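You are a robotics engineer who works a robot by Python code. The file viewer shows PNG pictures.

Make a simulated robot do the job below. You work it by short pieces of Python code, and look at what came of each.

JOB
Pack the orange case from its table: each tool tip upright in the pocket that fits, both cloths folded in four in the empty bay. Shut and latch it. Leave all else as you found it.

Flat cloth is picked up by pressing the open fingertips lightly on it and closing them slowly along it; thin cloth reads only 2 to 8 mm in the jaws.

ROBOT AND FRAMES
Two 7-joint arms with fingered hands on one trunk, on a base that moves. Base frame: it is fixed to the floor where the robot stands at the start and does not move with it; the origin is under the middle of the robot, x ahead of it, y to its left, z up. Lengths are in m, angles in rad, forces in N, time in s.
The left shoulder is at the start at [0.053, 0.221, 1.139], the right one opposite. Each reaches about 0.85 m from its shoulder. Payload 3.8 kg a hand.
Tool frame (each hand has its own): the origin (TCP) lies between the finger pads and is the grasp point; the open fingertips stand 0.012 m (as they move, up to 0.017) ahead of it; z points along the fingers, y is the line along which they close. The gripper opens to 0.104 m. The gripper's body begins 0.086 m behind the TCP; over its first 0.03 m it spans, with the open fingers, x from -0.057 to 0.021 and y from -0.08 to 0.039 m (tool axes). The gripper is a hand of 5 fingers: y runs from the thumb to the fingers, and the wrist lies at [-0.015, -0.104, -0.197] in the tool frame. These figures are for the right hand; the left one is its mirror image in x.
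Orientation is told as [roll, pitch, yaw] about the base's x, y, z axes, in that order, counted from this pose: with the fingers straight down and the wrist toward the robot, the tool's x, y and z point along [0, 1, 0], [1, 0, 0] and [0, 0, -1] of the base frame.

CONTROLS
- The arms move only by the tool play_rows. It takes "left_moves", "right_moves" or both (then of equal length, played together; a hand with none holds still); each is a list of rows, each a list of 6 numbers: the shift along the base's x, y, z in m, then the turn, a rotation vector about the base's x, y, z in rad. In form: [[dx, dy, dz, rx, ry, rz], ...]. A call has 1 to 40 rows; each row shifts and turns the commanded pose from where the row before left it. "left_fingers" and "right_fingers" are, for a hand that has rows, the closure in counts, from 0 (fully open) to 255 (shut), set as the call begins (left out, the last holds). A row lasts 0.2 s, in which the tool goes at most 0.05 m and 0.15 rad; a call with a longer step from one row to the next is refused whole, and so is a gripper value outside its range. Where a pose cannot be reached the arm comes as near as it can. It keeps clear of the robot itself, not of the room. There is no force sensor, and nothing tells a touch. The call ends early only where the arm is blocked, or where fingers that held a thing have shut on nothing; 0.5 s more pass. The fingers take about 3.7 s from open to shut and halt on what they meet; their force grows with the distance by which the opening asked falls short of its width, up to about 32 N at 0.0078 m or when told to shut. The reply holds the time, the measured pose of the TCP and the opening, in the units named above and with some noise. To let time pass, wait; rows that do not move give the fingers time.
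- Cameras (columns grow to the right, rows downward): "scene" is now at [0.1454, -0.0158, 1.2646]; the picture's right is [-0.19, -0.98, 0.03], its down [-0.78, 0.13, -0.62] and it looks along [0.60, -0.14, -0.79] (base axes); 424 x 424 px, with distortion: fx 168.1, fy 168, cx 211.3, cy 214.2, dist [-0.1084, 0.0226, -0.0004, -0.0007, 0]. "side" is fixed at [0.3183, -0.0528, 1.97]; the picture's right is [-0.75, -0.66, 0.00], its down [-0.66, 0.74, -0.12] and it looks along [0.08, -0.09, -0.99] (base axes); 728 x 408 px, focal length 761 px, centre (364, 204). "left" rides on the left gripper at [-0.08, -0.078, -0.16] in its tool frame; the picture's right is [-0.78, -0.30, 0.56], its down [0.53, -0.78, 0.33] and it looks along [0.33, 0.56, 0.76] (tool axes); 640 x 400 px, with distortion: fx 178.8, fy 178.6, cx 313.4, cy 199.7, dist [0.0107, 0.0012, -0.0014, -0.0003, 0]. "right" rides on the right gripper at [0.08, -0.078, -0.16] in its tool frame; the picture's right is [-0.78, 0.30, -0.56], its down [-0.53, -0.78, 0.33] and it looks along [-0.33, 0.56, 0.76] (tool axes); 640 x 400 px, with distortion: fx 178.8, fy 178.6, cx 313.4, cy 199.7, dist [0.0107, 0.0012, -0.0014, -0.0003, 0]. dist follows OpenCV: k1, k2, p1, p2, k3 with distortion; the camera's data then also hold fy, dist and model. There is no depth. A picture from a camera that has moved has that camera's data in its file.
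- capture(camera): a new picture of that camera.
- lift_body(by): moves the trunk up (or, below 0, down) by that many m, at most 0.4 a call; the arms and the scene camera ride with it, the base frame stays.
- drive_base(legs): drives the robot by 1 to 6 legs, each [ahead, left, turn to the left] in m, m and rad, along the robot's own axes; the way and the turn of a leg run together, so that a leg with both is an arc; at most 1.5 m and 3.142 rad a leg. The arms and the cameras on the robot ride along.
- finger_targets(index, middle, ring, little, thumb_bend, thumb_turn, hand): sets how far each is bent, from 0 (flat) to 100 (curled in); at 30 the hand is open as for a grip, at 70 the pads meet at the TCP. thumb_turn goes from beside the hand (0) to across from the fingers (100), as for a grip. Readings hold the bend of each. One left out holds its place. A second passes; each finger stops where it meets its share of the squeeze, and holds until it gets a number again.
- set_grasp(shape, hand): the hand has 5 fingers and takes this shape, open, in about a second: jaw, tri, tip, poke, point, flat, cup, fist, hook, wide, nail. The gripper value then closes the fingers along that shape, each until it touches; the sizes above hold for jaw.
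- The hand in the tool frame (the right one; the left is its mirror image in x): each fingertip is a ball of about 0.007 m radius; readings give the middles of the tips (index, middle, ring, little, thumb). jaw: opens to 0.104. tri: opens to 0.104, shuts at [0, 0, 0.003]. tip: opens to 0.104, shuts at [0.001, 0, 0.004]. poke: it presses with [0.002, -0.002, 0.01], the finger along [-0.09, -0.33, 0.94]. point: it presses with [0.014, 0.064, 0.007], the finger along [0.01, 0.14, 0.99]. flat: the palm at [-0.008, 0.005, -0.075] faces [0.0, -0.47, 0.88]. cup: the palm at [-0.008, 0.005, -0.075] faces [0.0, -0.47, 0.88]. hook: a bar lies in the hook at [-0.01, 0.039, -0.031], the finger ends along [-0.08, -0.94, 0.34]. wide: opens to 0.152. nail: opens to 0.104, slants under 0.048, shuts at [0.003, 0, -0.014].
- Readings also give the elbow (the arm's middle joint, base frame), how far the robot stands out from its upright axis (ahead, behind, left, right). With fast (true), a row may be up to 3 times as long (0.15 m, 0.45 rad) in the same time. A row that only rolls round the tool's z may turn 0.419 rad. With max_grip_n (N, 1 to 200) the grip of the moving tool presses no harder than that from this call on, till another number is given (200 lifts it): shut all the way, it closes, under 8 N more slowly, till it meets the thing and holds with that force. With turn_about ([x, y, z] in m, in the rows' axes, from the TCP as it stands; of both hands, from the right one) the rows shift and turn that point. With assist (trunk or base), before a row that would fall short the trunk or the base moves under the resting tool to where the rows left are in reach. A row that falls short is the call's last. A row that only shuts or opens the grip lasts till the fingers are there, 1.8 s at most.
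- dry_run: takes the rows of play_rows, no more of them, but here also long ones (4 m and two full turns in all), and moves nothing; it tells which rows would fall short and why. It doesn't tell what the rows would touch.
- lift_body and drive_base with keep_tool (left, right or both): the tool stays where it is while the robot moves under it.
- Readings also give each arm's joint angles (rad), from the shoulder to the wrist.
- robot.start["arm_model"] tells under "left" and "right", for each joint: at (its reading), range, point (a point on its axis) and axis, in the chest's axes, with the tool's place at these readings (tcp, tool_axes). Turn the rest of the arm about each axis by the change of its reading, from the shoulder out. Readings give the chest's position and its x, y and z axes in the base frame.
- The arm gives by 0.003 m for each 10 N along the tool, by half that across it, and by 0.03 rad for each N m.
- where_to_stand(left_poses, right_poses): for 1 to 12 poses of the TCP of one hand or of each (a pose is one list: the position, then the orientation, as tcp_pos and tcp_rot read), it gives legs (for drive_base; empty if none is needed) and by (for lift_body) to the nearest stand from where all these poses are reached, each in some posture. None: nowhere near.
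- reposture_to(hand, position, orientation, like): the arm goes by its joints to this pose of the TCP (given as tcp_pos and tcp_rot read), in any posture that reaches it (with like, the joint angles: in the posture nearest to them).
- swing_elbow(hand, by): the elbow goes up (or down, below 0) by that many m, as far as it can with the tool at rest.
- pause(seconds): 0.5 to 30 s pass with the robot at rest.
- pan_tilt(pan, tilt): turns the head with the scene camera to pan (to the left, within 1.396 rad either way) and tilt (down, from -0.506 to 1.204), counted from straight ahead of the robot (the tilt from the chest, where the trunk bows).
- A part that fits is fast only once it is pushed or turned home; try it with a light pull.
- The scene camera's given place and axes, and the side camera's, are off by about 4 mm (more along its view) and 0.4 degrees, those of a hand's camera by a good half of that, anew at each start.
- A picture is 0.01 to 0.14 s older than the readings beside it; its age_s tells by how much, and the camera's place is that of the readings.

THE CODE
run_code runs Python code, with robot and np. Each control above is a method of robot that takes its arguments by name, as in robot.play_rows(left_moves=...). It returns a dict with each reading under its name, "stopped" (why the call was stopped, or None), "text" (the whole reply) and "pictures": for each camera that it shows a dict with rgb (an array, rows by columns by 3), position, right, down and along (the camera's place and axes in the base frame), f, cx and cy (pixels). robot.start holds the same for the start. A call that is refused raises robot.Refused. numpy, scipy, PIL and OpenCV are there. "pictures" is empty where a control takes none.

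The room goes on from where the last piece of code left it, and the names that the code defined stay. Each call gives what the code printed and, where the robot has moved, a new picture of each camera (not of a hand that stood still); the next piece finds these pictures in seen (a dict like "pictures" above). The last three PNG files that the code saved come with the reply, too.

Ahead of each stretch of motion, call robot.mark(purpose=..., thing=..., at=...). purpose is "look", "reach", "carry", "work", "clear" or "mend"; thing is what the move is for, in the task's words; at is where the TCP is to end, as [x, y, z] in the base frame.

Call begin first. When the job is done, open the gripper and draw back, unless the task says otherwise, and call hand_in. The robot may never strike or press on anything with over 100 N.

Request:
begin()

```text
The code runs in /workdir/runs/start0.
time_s: 0.0
left_tcp_pos: [0.5894, 0.1016, 0.9733]
left_tcp_rot: [0.009, 0.0, 0.005]
left_finger_gap: 0.1036
left_shape: jaw
left_bend: [30.0, 30.0, 30.0, 30.0, 30.0, 97.0]
left_fingertips: [[-0.0064, 0.0579, 0.0032], [0.0111, 0.0594, 0.0044], [0.0275, 0.0604, 0.0006], [0.0432, 0.0571, -0.0187], [0.0005, -0.0591, 0.0023]]
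left_joint angles: [1.094, 0.387, -0.675, 1.742, 0.483, -1.731, 0.695]
left_elbow: [0.291, 0.314, 0.9953]
right_tcp_pos: [0.469, -0.3558, 0.8696]
right_tcp_rot: [0.002, -0.007, 0.002]
right_finger_gap: 0.1036
right_shape: jaw
right_bend: [30.0, 30.0, 30.0, 30.0, 30.0, 97.0]
right_fingertips: [[0.0056, 0.0575, 0.0031], [-0.0115, 0.0587, 0.0039], [-0.028, 0.0592, -0.0004], [-0.0419, 0.0561, -0.0193], [0.0002, -0.0595, 0.002]]
right_joint angles: [-0.202, 2.257, -0.202, 2.136, 0.862, -0.312, 1.426]
right_elbow: [0.142, -0.4511, 1.2979]
trunk travel left (down, up): [-0.217, 0.239]
robot x, y, heading: [-0.0005, 0.0019, 0.001]
stands out: [0.66, 0.32, 0.39, 0.53]
chest position: [0.0137, -0.0002, 1.1446]
chest axes: [[0.9887, 0.0, -0.1501], [0.0, 1.0, 0.0001], [0.1501, -0.0001, 0.9887]]
head pan, tilt: [-0.188, 0.756]
at 0 s; pictures: scene, right, left, side
```

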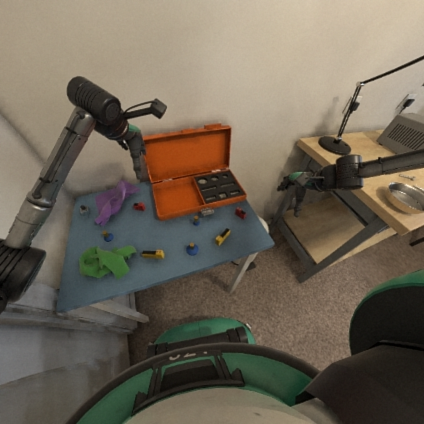

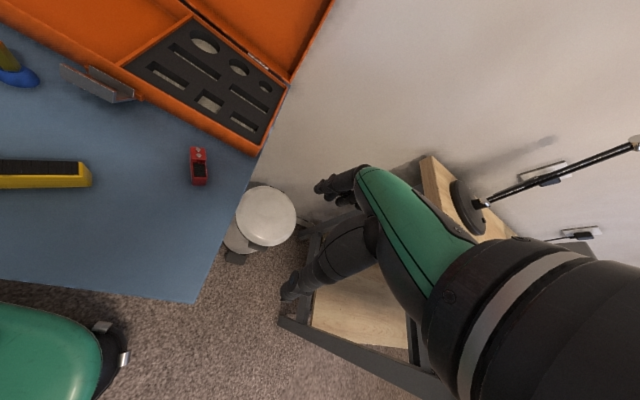

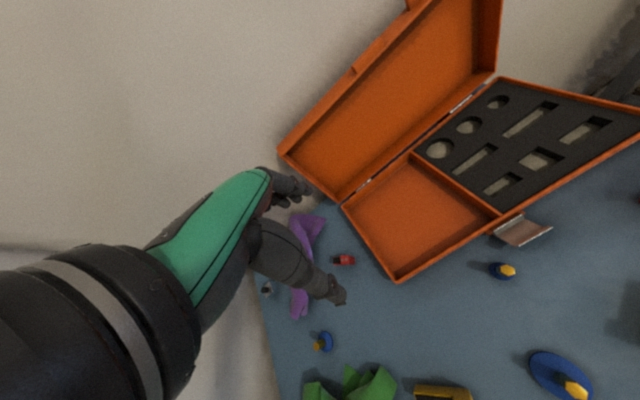

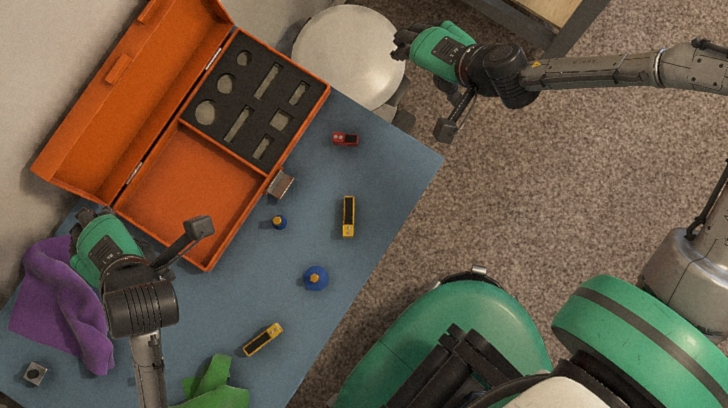

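```python
import numpy as np, cv2, json
from PIL import Image
s=robot.start
print(s.keys())
for k,v in s['pictures'].items():
    print(k,{a:b for a,b in v.items() if a!='rgb'},v['rgb'].shape)
print(s['arm_model'])
def save(img,name,sc=1,box=None):
    if box is not None:
        x0,y0,x1,y1=box; img=img[y0:y1,x0:x1]
    img=cv2.resize(img,None,fx=sc,fy=sc,interpolation=cv2.INTER_CUBIC)
    Image.fromarray(img).save(name)
P0=s['pictures']
save(P0['side']['rgb'],'a.png',2.5)
save(P0['scene']['rgb'],'b.png',5,(40,100,300,330))
save(P0['left']['rgb'],'c.png',3,(240,0,640,400))
```

```text
dict_keys(['stopped', 'text', 'time_s', 'left_tcp_pos', 'left_tcp_rot', 'left_finger_gap', 'left_shape', 'left_bend', 'left_fingertips', 'left_joint angles', 'left_elbow', 'right_tcp_pos', 'right_tcp_rot', 'right_finger_gap', 'right_shape', 'right_bend', 'right_fingertips', 'right_joint angles', 'right_elbow', 'trunk travel left (down, up)', 'robot x, y, heading', 'stands out', 'chest position', 'chest axes', 'head pan, tilt', 'pictures', 'arm_model'])
scene {'position': array([ 0.1454, -0.0158,  1.2646]), 'right': array([-0.1857, -0.9822,  0.0281]), 'down': array([-0.7751,  0.1288, -0.6185]), 'along': array([ 0.6039, -0.1367, -0.7852]), 'f': 168.1, 'cx': 211.3, 'cy': 214.2, 'fy': 168.0, 'dist': array([-0.1084,  0.0226, -0.0004, -0.0007,  0.    ]), 'model': 'radial', 'age_s': 0.042} (424, 424, 3)
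right {'position': array([ 0.3889, -0.2754,  1.0289]), 'right': array([ 0.2933, -0.7771,  0.5568]), 'down': array([-0.7736, -0.5352, -0.3394]), 'along': array([ 0.5618, -0.3312, -0.7581]), 'f': 178.8, 'cx': 313.4, 'cy': 199.7, 'fy': 178.6, 'dist': array([ 0.0107,  0.0012, -0.0014, -0.0003,  0.    ]), 'model': 'radial', 'age_s': 0.044} (400, 640, 3)
left {'position': array([0.5122, 0.0198, 1.1314]), 'right': array([-0.2925, -0.7725, -0.5636]), 'down': array([-0.7795,  0.5339, -0.3274]), 'along': array([ 0.5538,  0.3436, -0.7584]), 'f': 178.8, 'cx': 313.4, 'cy': 199.7, 'fy': 178.6, 'dist': array([ 0.0107,  0.0012, -0.0014, -0.0003,  0.    ]), 'model': 'radial', 'age_s': 0.034} (400, 640, 3)
side {'position': array([ 0.3183, -0.0528,  1.97  ]), 'right': array([-0.7474, -0.6644,  0.    ]), 'down': array([-0.6595,  0.7418, -0.1216]), 'along': array([ 0.0808, -0.0909, -0.9926]), 'f': 761.3, 'cx': 364.0, 'cy': 204.0, 'age_s': 0.036} (408, 728, 3)
{'left': {'at': [1.09432, 0.38781, -0.67509, 1.74097, 0.48293, -1.73084, 0.69482], 'range': [[-1.15192, 2.96706], [-0.40143, 2.56563], [-2.56563, 2.56563], [0.03491, 2.51327], [-2.86234, 2.86234], [-2.00713, 2.00713], [-3.00197, 3.00197]], 'point': [[0.0397, 0.1522, 0.0002], [0.0397, 0.2212, 0.0002], [0.1118, 0.2543, -0.037], [0.2967, 0.3145, -0.1064], [0.3677, 0.256, -0.0478], [0.4614, 0.1146, 0.097], [0.5007, 0.1151, 0.0585]], 'axis': [[0.0, -1.0, 0.0001], [0.4584, 0.0001, 0.8887], [-0.8227, -0.3781, 0.4244], [-0.0242, -0.7227, -0.6908], [-0.4203, 0.6343, -0.6489], [-0.4427, -0.7676, -0.4636], [-0.715, -0.0099, 0.6991]], 'slides': [False, False, False, False, False, False, False], 'tcp': [0.5944, 0.1018, -0.0825], 'tool_axes': [[-0.0064, 1.0, 0.0076], [0.9886, 0.0052, 0.1503], [0.1502, 0.0085, -0.9886]]}, 'right': {'at': [-0.20228, 2.25636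, -0.20246, 2.13698, 0.86149, -0.31311, 1.42646], 'range': [[-1.15192, 2.96706], [-0.40143, 2.56563], [-2.56563, 2.56563], [0.03491, 2.51327], [-2.86234, 2.86234], [-2.00713, 2.00713], [-3.00197, 3.00197]], 'point': [[0.0397, -0.152, 0.0002], [0.0397, -0.221, 0.0002], [0.0508, -0.2888, 0.0546], [0.1042, -0.4508, 0.1711], [0.1972, -0.4399, 0.1152], [0.3568, -0.3713, -0.0247], [0.3964, -0.3711, -0.0629]], 'axis': [[0.0, -1.0, 0.0001], [-0.9797, 0.0, 0.2007], [0.127, -0.774, 0.6203], [0.3492, 0.6203, 0.7024], [0.7154, 0.3077, -0.6273], [0.6867, -0.1436, 0.7127], [0.7204, 0.0029, -0.6935]], 'slides': [False, False, False, False, False, False, False], 'tcp': [0.491, -0.3556, -0.203], 'tool_axes': [[-0.0023, 1.0, 0.0018], [0.9874, 0.002, 0.158], [0.158, 0.0021, -0.9874]]}}
at 0 s; pictures: a.png, b.png, c.png
```

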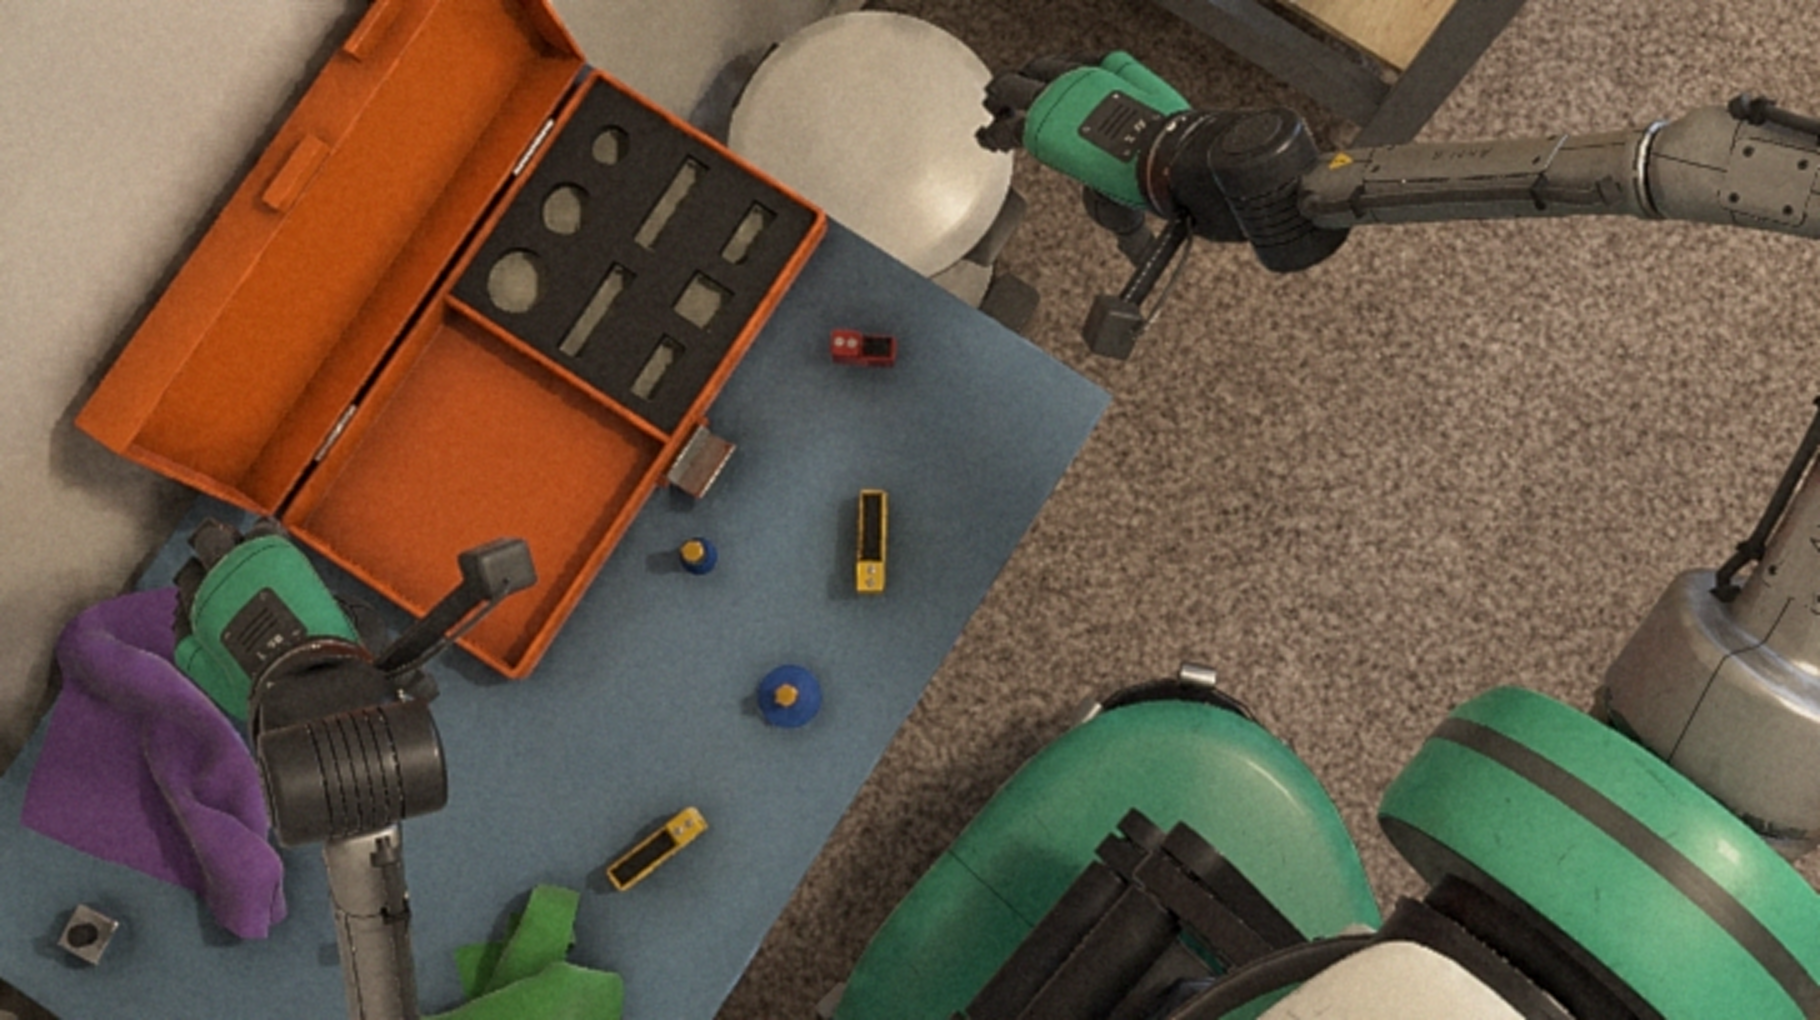

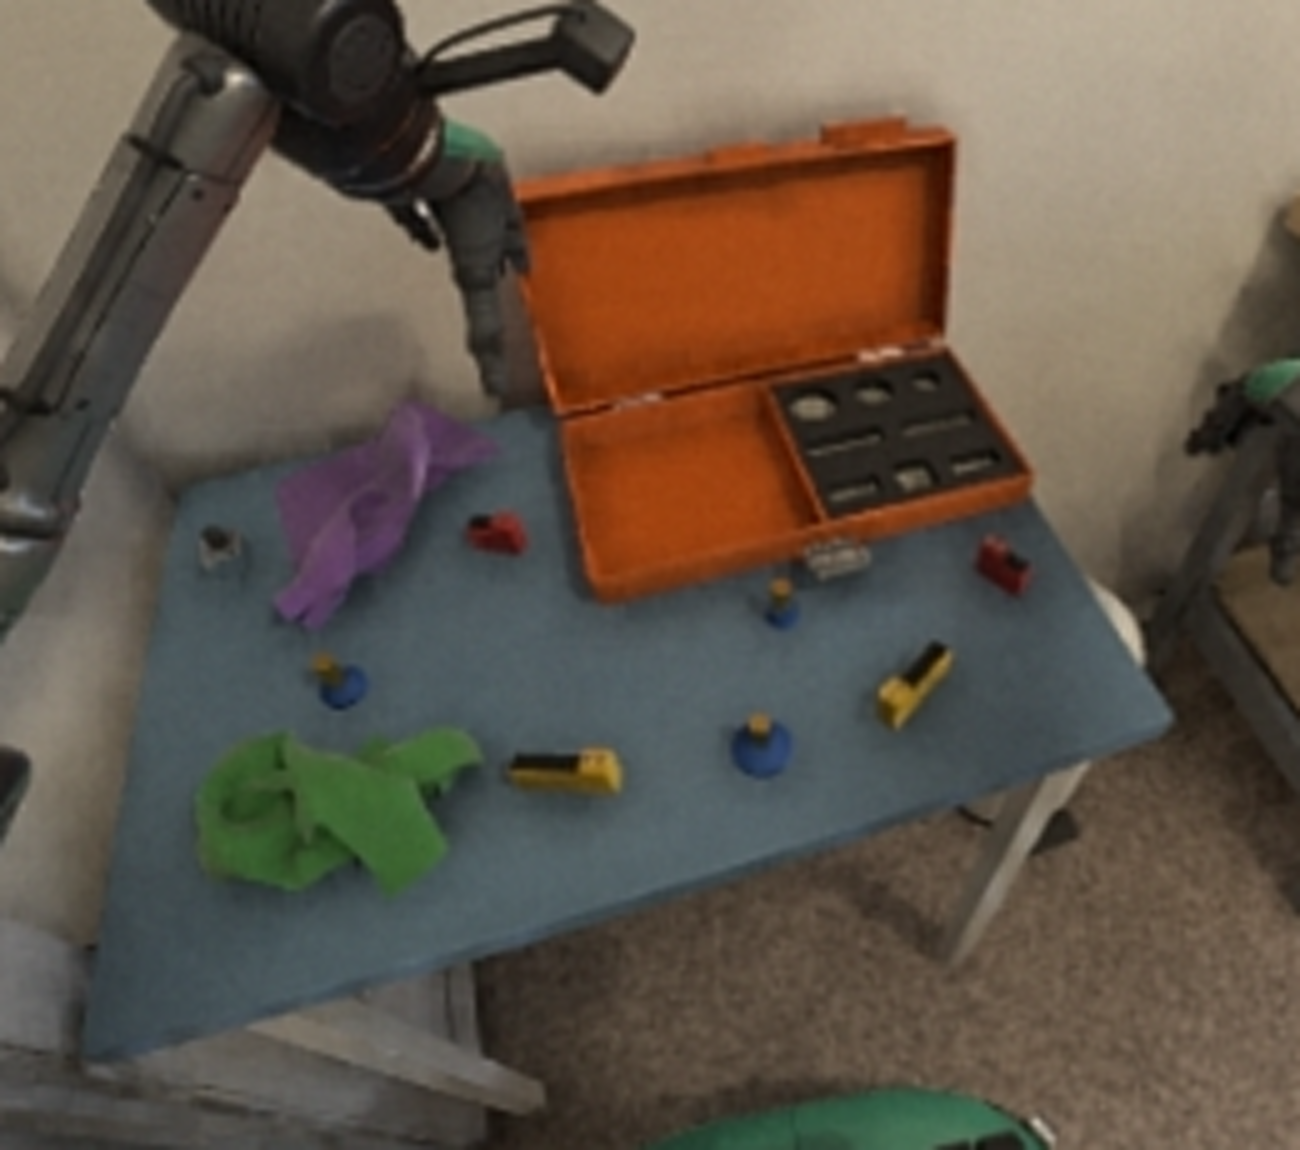

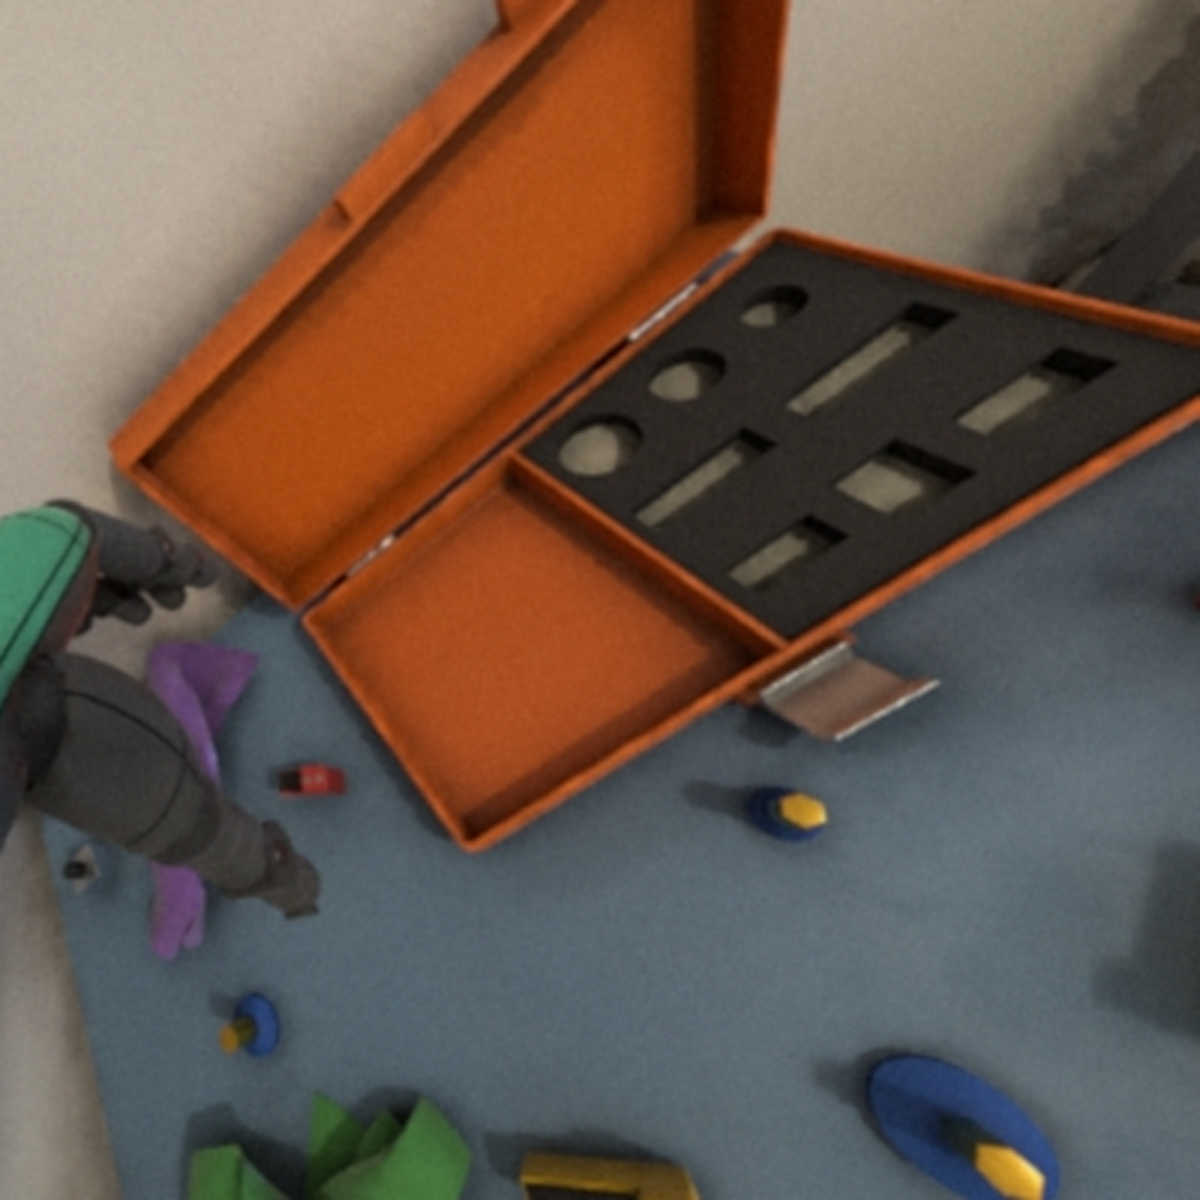

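```python
from scipy.spatial.transform import Rotation as Rot
from scipy.optimize import least_squares
def cam_R(c): return np.array([c['right'],c['down'],c['along']])
def proj(c,P):
    P=np.atleast_2d(np.asarray(P,float)); q=(P-c['position'])@cam_R(c).T
    x=q[:,0]/q[:,2]; y=q[:,1]/q[:,2]
    d=c.get('dist',None)
    if d is not None:
        k1,k2,p1,p2,k3=d; r2=x*x+y*y; f=1+k1*r2+k2*r2**2+k3*r2**3
        x,y=x*f+2*p1*x*y+p2*(r2+2*x*x), y*f+p1*(r2+2*y*y)+2*p2*x*y
    return np.stack([c['f']*x+c['cx'],c.get('fy',c['f'])*y+c['cy']],1)
def ray(c,uv):
    uv=np.atleast_2d(np.asarray(uv,float))
    K=np.array([[c['f'],0,c['cx']],[0,c.get('fy',c['f']),c['cy']],[0,0,1]])
    d=c.get('dist',None)
    if d is None: d=np.zeros(5)
    n=cv2.undistortPointsIter(uv.reshape(-1,1,2),K,np.asarray(d,float),None,None,(cv2.TERM_CRITERIA_COUNT|cv2.TERM_CRITERIA_EPS,100,1e-9)).reshape(-1,2)
    v=np.c_[n,np.ones(len(n))]@cam_R(c)
    return v/np.linalg.norm(v,axis=1,keepdims=True)
def onz(c,uv,z):
    v=ray(c,uv); t=(z-c['position'][2])/v[:,2]
    return c['position']+v*t[:,None]
def tri(obs):
    A=np.zeros((3,3));b=np.zeros(3)
    for c,uv in obs:
        v=ray(c,uv)[0];M=np.eye(3)-np.outer(v,v);A+=M;b+=M@c['position']
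    p=np.linalg.solve(A,b)
    return p,[np.round(proj(c,p)[0]-uv,1) for c,uv in obs]
def cap(cam,n=6):
    L=[robot.capture(camera=cam)['pictures'][cam] for _ in range(n)]
    c=dict(L[-1]); c['rgb']=np.mean([l['rgb'].astype(float) for l in L],0).round().astype(np.uint8)
    for k in ['position','right','down','along']: c[k]=np.mean([l[k] for l in L],0)
    return c
def zoom(c,box,sc,name,step=10,pts=None,gain=1.0):
    img=c['rgb'] if isinstance(c,dict) else c
    x0,y0,x1,y1=box
    im=cv2.resize(img[y0:y1,x0:x1],None,fx=sc,fy=sc,interpolation=cv2.INTER_CUBIC)
    if gain!=1.0: im=(255*(im/255.)**(1/gain)).astype(np.uint8)
    im=np.ascontiguousarray(im)
    if step:
        for x in range((x0//step+1)*step,x1,step):
            X=int((x-x0+.5)*sc); cv2.line(im,(X,0),(X,8),(255,255,255),1); cv2.putText(im,str(x),(X-12,20),0,0.4,(255,255,255),1)
        for y in range((y0//step+1)*step,y1,step):
            Y=int((y-y0+.5)*sc); cv2.line(im,(0,Y),(8,Y),(255,255,255),1); cv2.putText(im,str(y),(10,Y+4),0,0.4,(255,255,255),1)
    if pts is not None:
        for p in pts:
            cv2.circle(im,(int((p[0]-x0+.5)*sc),int((p[1]-y0+.5)*sc)),3,(0,255,255),-1)
    Image.fromarray(im).save(name)
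    return im
def ortho(c,z,xr,yr,res=0.0005,name=None,grid=0.05,gain=1.0,marks=None):
    # image: up=+x, left=+y
    xs=np.arange(xr[1],xr[0],-res); ys=np.arange(yr[1],yr[0],-res)
    X,Y=np.meshgrid(xs,ys,indexing='ij')
    P=np.stack([X.ravel(),Y.ravel(),np.full(X.size,z)],1)
    uv=proj(c,P).astype(np.float32)
    uv[((P-c['position'])@c['along'])<0.02]=-10
    uv=uv.reshape(X.shape+(2,))
    im=cv2.remap(c['rgb'],uv[...,0],uv[...,1],cv2.INTER_CUBIC)
    if gain!=1.0: im=(255*(im/255.)**(1/gain)).astype(np.uint8)
    if grid:
        ov=im.copy()
        for x in np.arange(np.ceil(xr[0]/grid)*grid,xr[1],grid):
            r=int(round((xr[1]-x)/res)); cv2.line(ov,(0,r),(im.shape[1],r),(255,255,255),1)
        for y in np.arange(np.ceil(yr[0]/grid)*grid,yr[1],grid):
            r=int(round((yr[1]-y)/res)); cv2.line(ov,(r,0),(r,im.shape[0]),(255,255,255),1)
        im=cv2.addWeighted(im,.75,ov,.25,0)
        for x in np.arange(np.ceil(xr[0]/grid)*grid,xr[1],grid):
            r=int(round((xr[1]-x)/res)); cv2.putText(im,'%.2f'%x,(2,r-2),0,0.45,(255,255,0),1)
        for y in np.arange(np.ceil(yr[0]/grid)*grid,yr[1],grid):
            r=int(round((yr[1]-y)/res)); cv2.putText(im,'%.2f'%y,(r+2,14),0,0.45,(255,255,0),1)
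    if marks is not None:
        for m in marks: cv2.circle(im,(int(round((yr[1]-m[1])/res)),int(round((xr[1]-m[0])/res))),3,(255,0,255),-1)
    if name: Image.fromarray(im).save(name)
    return im
C0={k:cap(k,10) for k in ['side','scene','left','right']}
zoom(C0['side'],(160,10,400,250),6,'a.png',gain=1.3)
zoom(C0['right'],(0,0,320,220),5,'b.png',gain=1.3)
zoom(C0['left'],(380,50,640,300),5,'c.png',gain=1.3)
print(robot.capture(camera='side')['time_s'])
```

```text
Traceback (most recent call last):
  File "code2", line 80, in <module>
    print(robot.capture(camera='side')['time_s'])
          ~~~~~~~~~~~~~~~~~~~~~~~~~~~~^^^^^^^^^^
KeyError: 'time_s'
at 0 s; pictures: a.png, b.png, c.png
```

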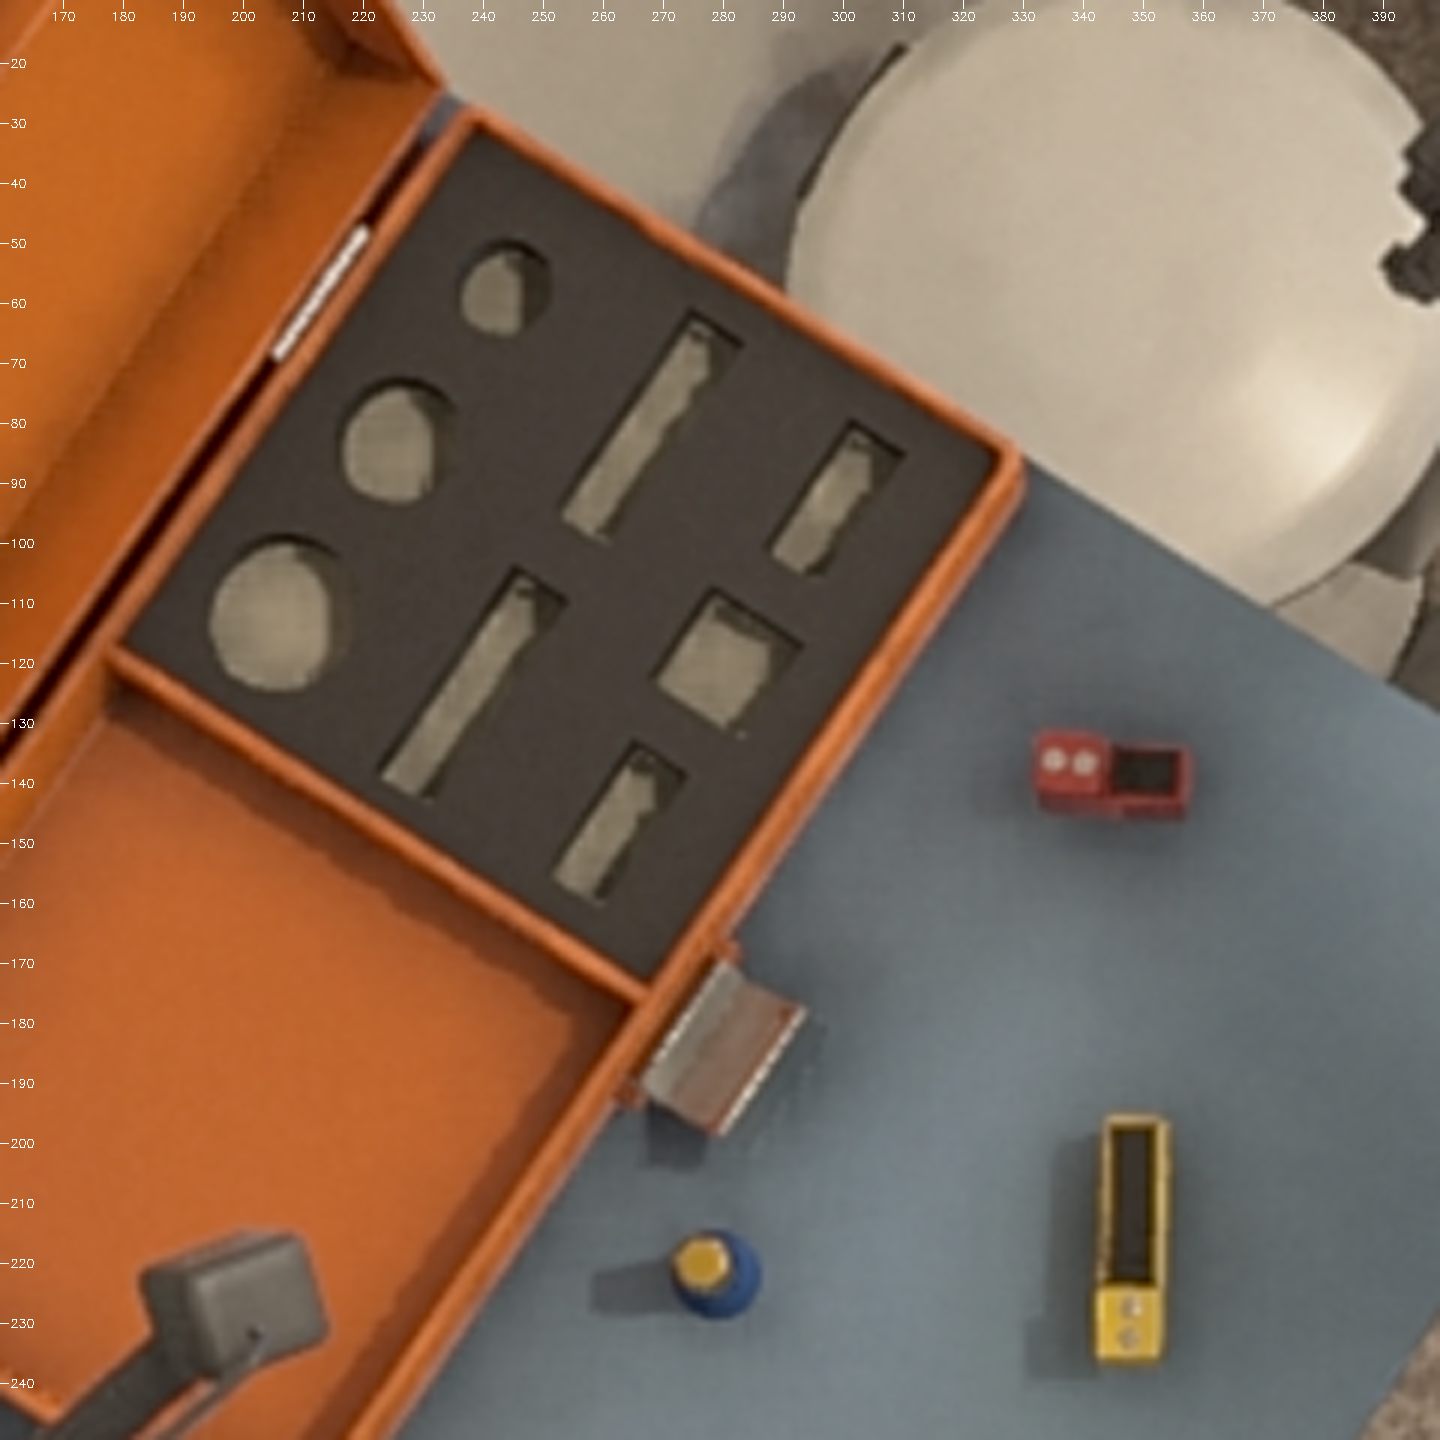

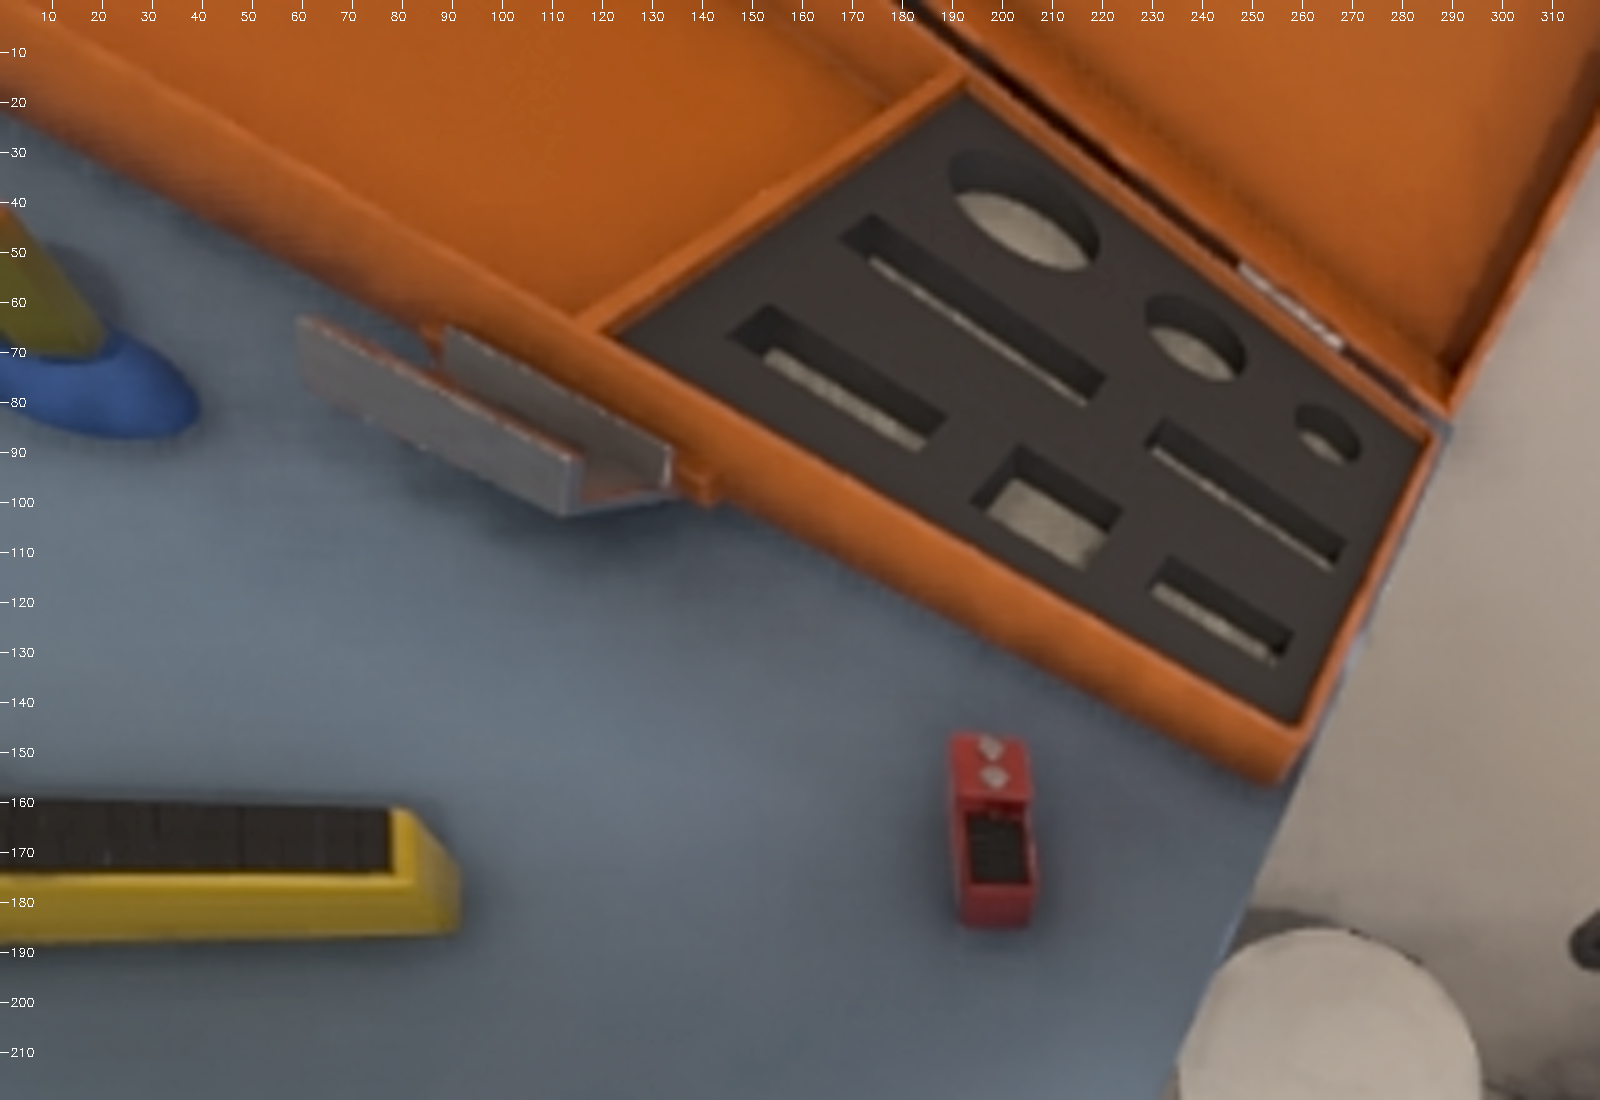

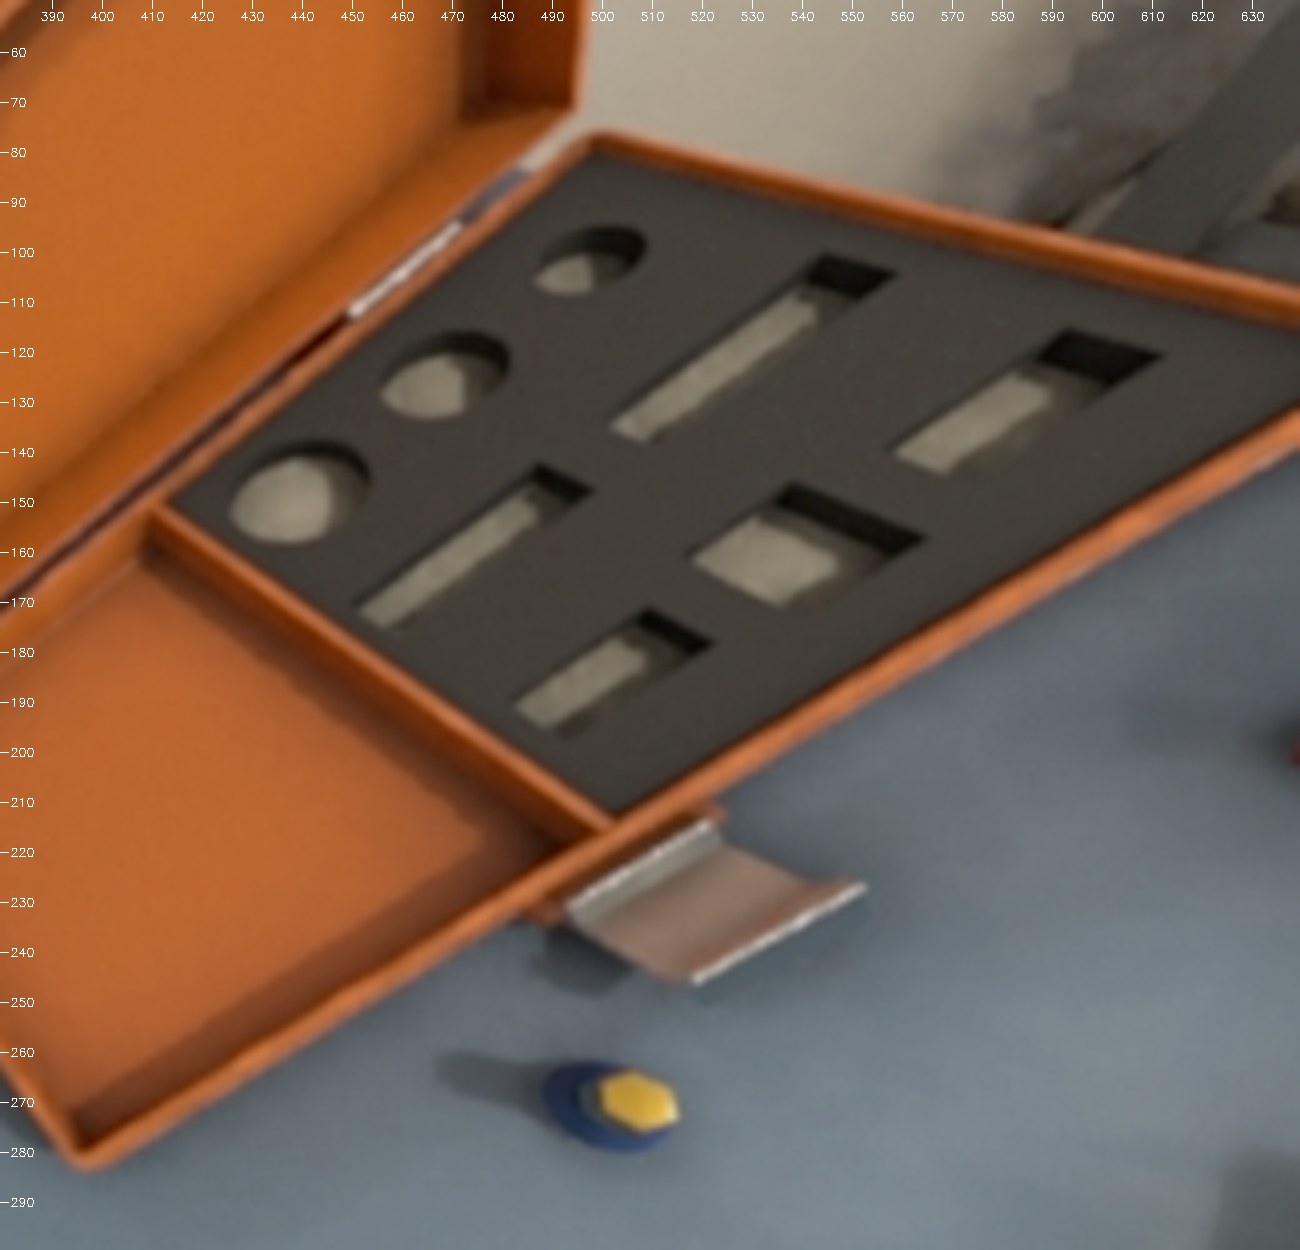

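```python
obs={
'LR_fr':dict(side=(274.5,61.2),right=(268.9,108.3),left=(544.7,99.9)),
'LR_nr':dict(side=(283.3,67),right=(265.7,113.7),left=(559.3,104.1)),
'LR_fl':dict(side=(253,95.2),right=(232.7,83.1),left=(500.9,135.1)),
'LR_nl':dict(side=(261.5,100.5),right=(227.9,87.7)),
'LL_fr':dict(side=(245.3,103.7),right=(220.9,75.1),left=(487.5,141.9)),
'LL_nr':dict(side=(254.2,109.3),right=(216.3,80.5),left=(498.5,147.7)),
'LL_fl':dict(side=(223,138.7),right=(173.9,41.9),left=(450.1,171.1)),
'RR_fr':dict(side=(301.5,79.2),right=(258.3,126.3),left=(593.5,114.9)),
'RR_nr':dict(side=(310.7,85.2),right=(254.9,132.9),left=(612.9,120.5)),
'RR_fl':dict(side=(287.3,100.8),right=(233.9,110.5),left=(557.5,140.1)),
'SQ_fr':dict(side=(278.5,107.3),right=(224.5,102.3),left=(538.3,145.7)),
'SQ_nr':dict(side=(293.7,117),right=(216.5,113.7),left=(565.3,157.1)),
'SQ_fl':dict(side=(268.5,122.5),right=(203.3,88.5),left=(516.7,161.3)),
'SQ_nl':dict(side=(283.5,132.3),right=(193.3,99.5)),
'RL_fr':dict(side=(265.3,132.5),right=(189.1,83.1),left=(509.1,170.7)),
'RL_nr':dict(side=(274.2,138.5),right=(183.1,89.7),left=(522.9,178.1)),
'RL_fl':dict(side=(251.3,155.3),right=(152.9,60.1),left=(481.7,190.9)),
}
for k,o in obs.items():
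    p,e=tri([(C0[c],np.array(uv)) for c,uv in o.items()]); print(k,p.round(4),e)
    if 'left' in o: print('    LR only',tri([(C0[c],np.array(o[c])) for c in ['left','right']])[0].round(4))
zoom(C0['scene'],(140,115,285,265),10,'a.png',gain=1.3)
zoom(C0['scene'],(50,170,200,320),10,'b.png',gain=1.3)
zoom(C0['left'],(240,190,640,400),4,'c.png',gain=1.3)
```

```text
LR_fr [ 0.6764 -0.2324  0.7878] [array([-3.1,  1.8]), array([-0.9,  2.4]), array([ 4.6, -4.6])]
    LR only [ 0.6776 -0.2293  0.7876]
LR_nr [ 0.6593 -0.2346  0.7881] [array([-3.2,  1.9]), array([-0.7,  2.5]), array([ 4.9, -4.7])]
    LR only [ 0.6604 -0.2313  0.788 ]
LR_fl [ 0.6629 -0.1677  0.7906] [array([-3.1,  2.4]), array([-1.5,  2.7]), array([ 4.1, -5. ])]
    LR only [ 0.6643 -0.1642  0.7898]
LR_nl [ 0.6414 -0.1738  0.8032] [array([-0.1,  1. ]), array([1.1, 0.2])]
LL_fr [ 0.6627 -0.1493  0.7902] [array([-3.1,  2.4]), array([-0.4,  2.3]), array([ 3.8, -3.6])]
    LR only [ 0.6643 -0.1457  0.7892]
LL_nr [ 0.646  -0.1518  0.7899] [array([-3.2,  2.6]), array([-0.5,  2.5]), array([ 4.1, -3.9])]
    LR only [ 0.6474 -0.1481  0.7889]
LL_fl [ 0.65   -0.0847  0.7932] [array([-3.1,  2.1]), array([-1.5,  1.9]), array([ 3.4, -3.4])]
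    LR only [ 0.6524 -0.081   0.7912]
RR_fr [ 0.6241 -0.2389  0.7872] [array([-3.2,  2.1]), array([-0.5,  2.7]), array([ 5.6, -4.9])]
    LR only [ 0.625  -0.2353  0.7874]
RR_nr [ 0.607  -0.2413  0.7872] [array([-3.4,  2. ]), array([-0.7,  2.8]), array([ 6.5, -5.1])]
    LR only [ 0.6082 -0.2377  0.7873]
RR_fl [ 0.6167 -0.1975  0.7887] [array([-3.1,  2.2]), array([-1.2,  2.8]), array([ 5.1, -5.2])]
    LR only [ 0.6179 -0.194   0.7883]
SQ_fr [ 0.6206 -0.1806  0.788 ] [array([-3.3,  2. ]), array([-0.6,  2.5]), array([ 4.9, -3.8])]
    LR only [ 0.6224 -0.1772  0.7872]
SQ_nr [ 0.592  -0.1852  0.7876] [array([-3.2,  2. ]), array([-0.8,  2.7]), array([ 5.3, -4.1])]
    LR only [ 0.5936 -0.1818  0.787 ]
SQ_fl [ 0.6149 -0.151   0.7899] [array([-3.4,  2.5]), array([-0.6,  2.6]), array([ 4.7, -3.9])]
    LR only [ 0.6166 -0.1471  0.7888]
SQ_nl [ 0.5817 -0.1598  0.8021] [array([0. , 0.6]), array([0.9, 0. ])]
RL_fr [ 0.6076 -0.136   0.7897] [array([-3.2,  2.5]), array([-0.2,  2.4]), array([ 4.4, -3.4])]
    LR only [ 0.6092 -0.1322  0.7885]
RL_nr [ 0.5907 -0.1387  0.7896] [array([-3. ,  2.3]), array([-0.6,  2.5]), array([ 4.4, -3.5])]
    LR only [ 0.5921 -0.1351  0.7885]
RL_fl [ 0.5991 -0.0945  0.7919] [array([-3.2,  2.3]), array([-1.2,  2.3]), array([ 4.2, -3.4])]
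    LR only [ 0.6011 -0.0906  0.7901]
at 0 s; pictures: a.png, b.png, c.png
```

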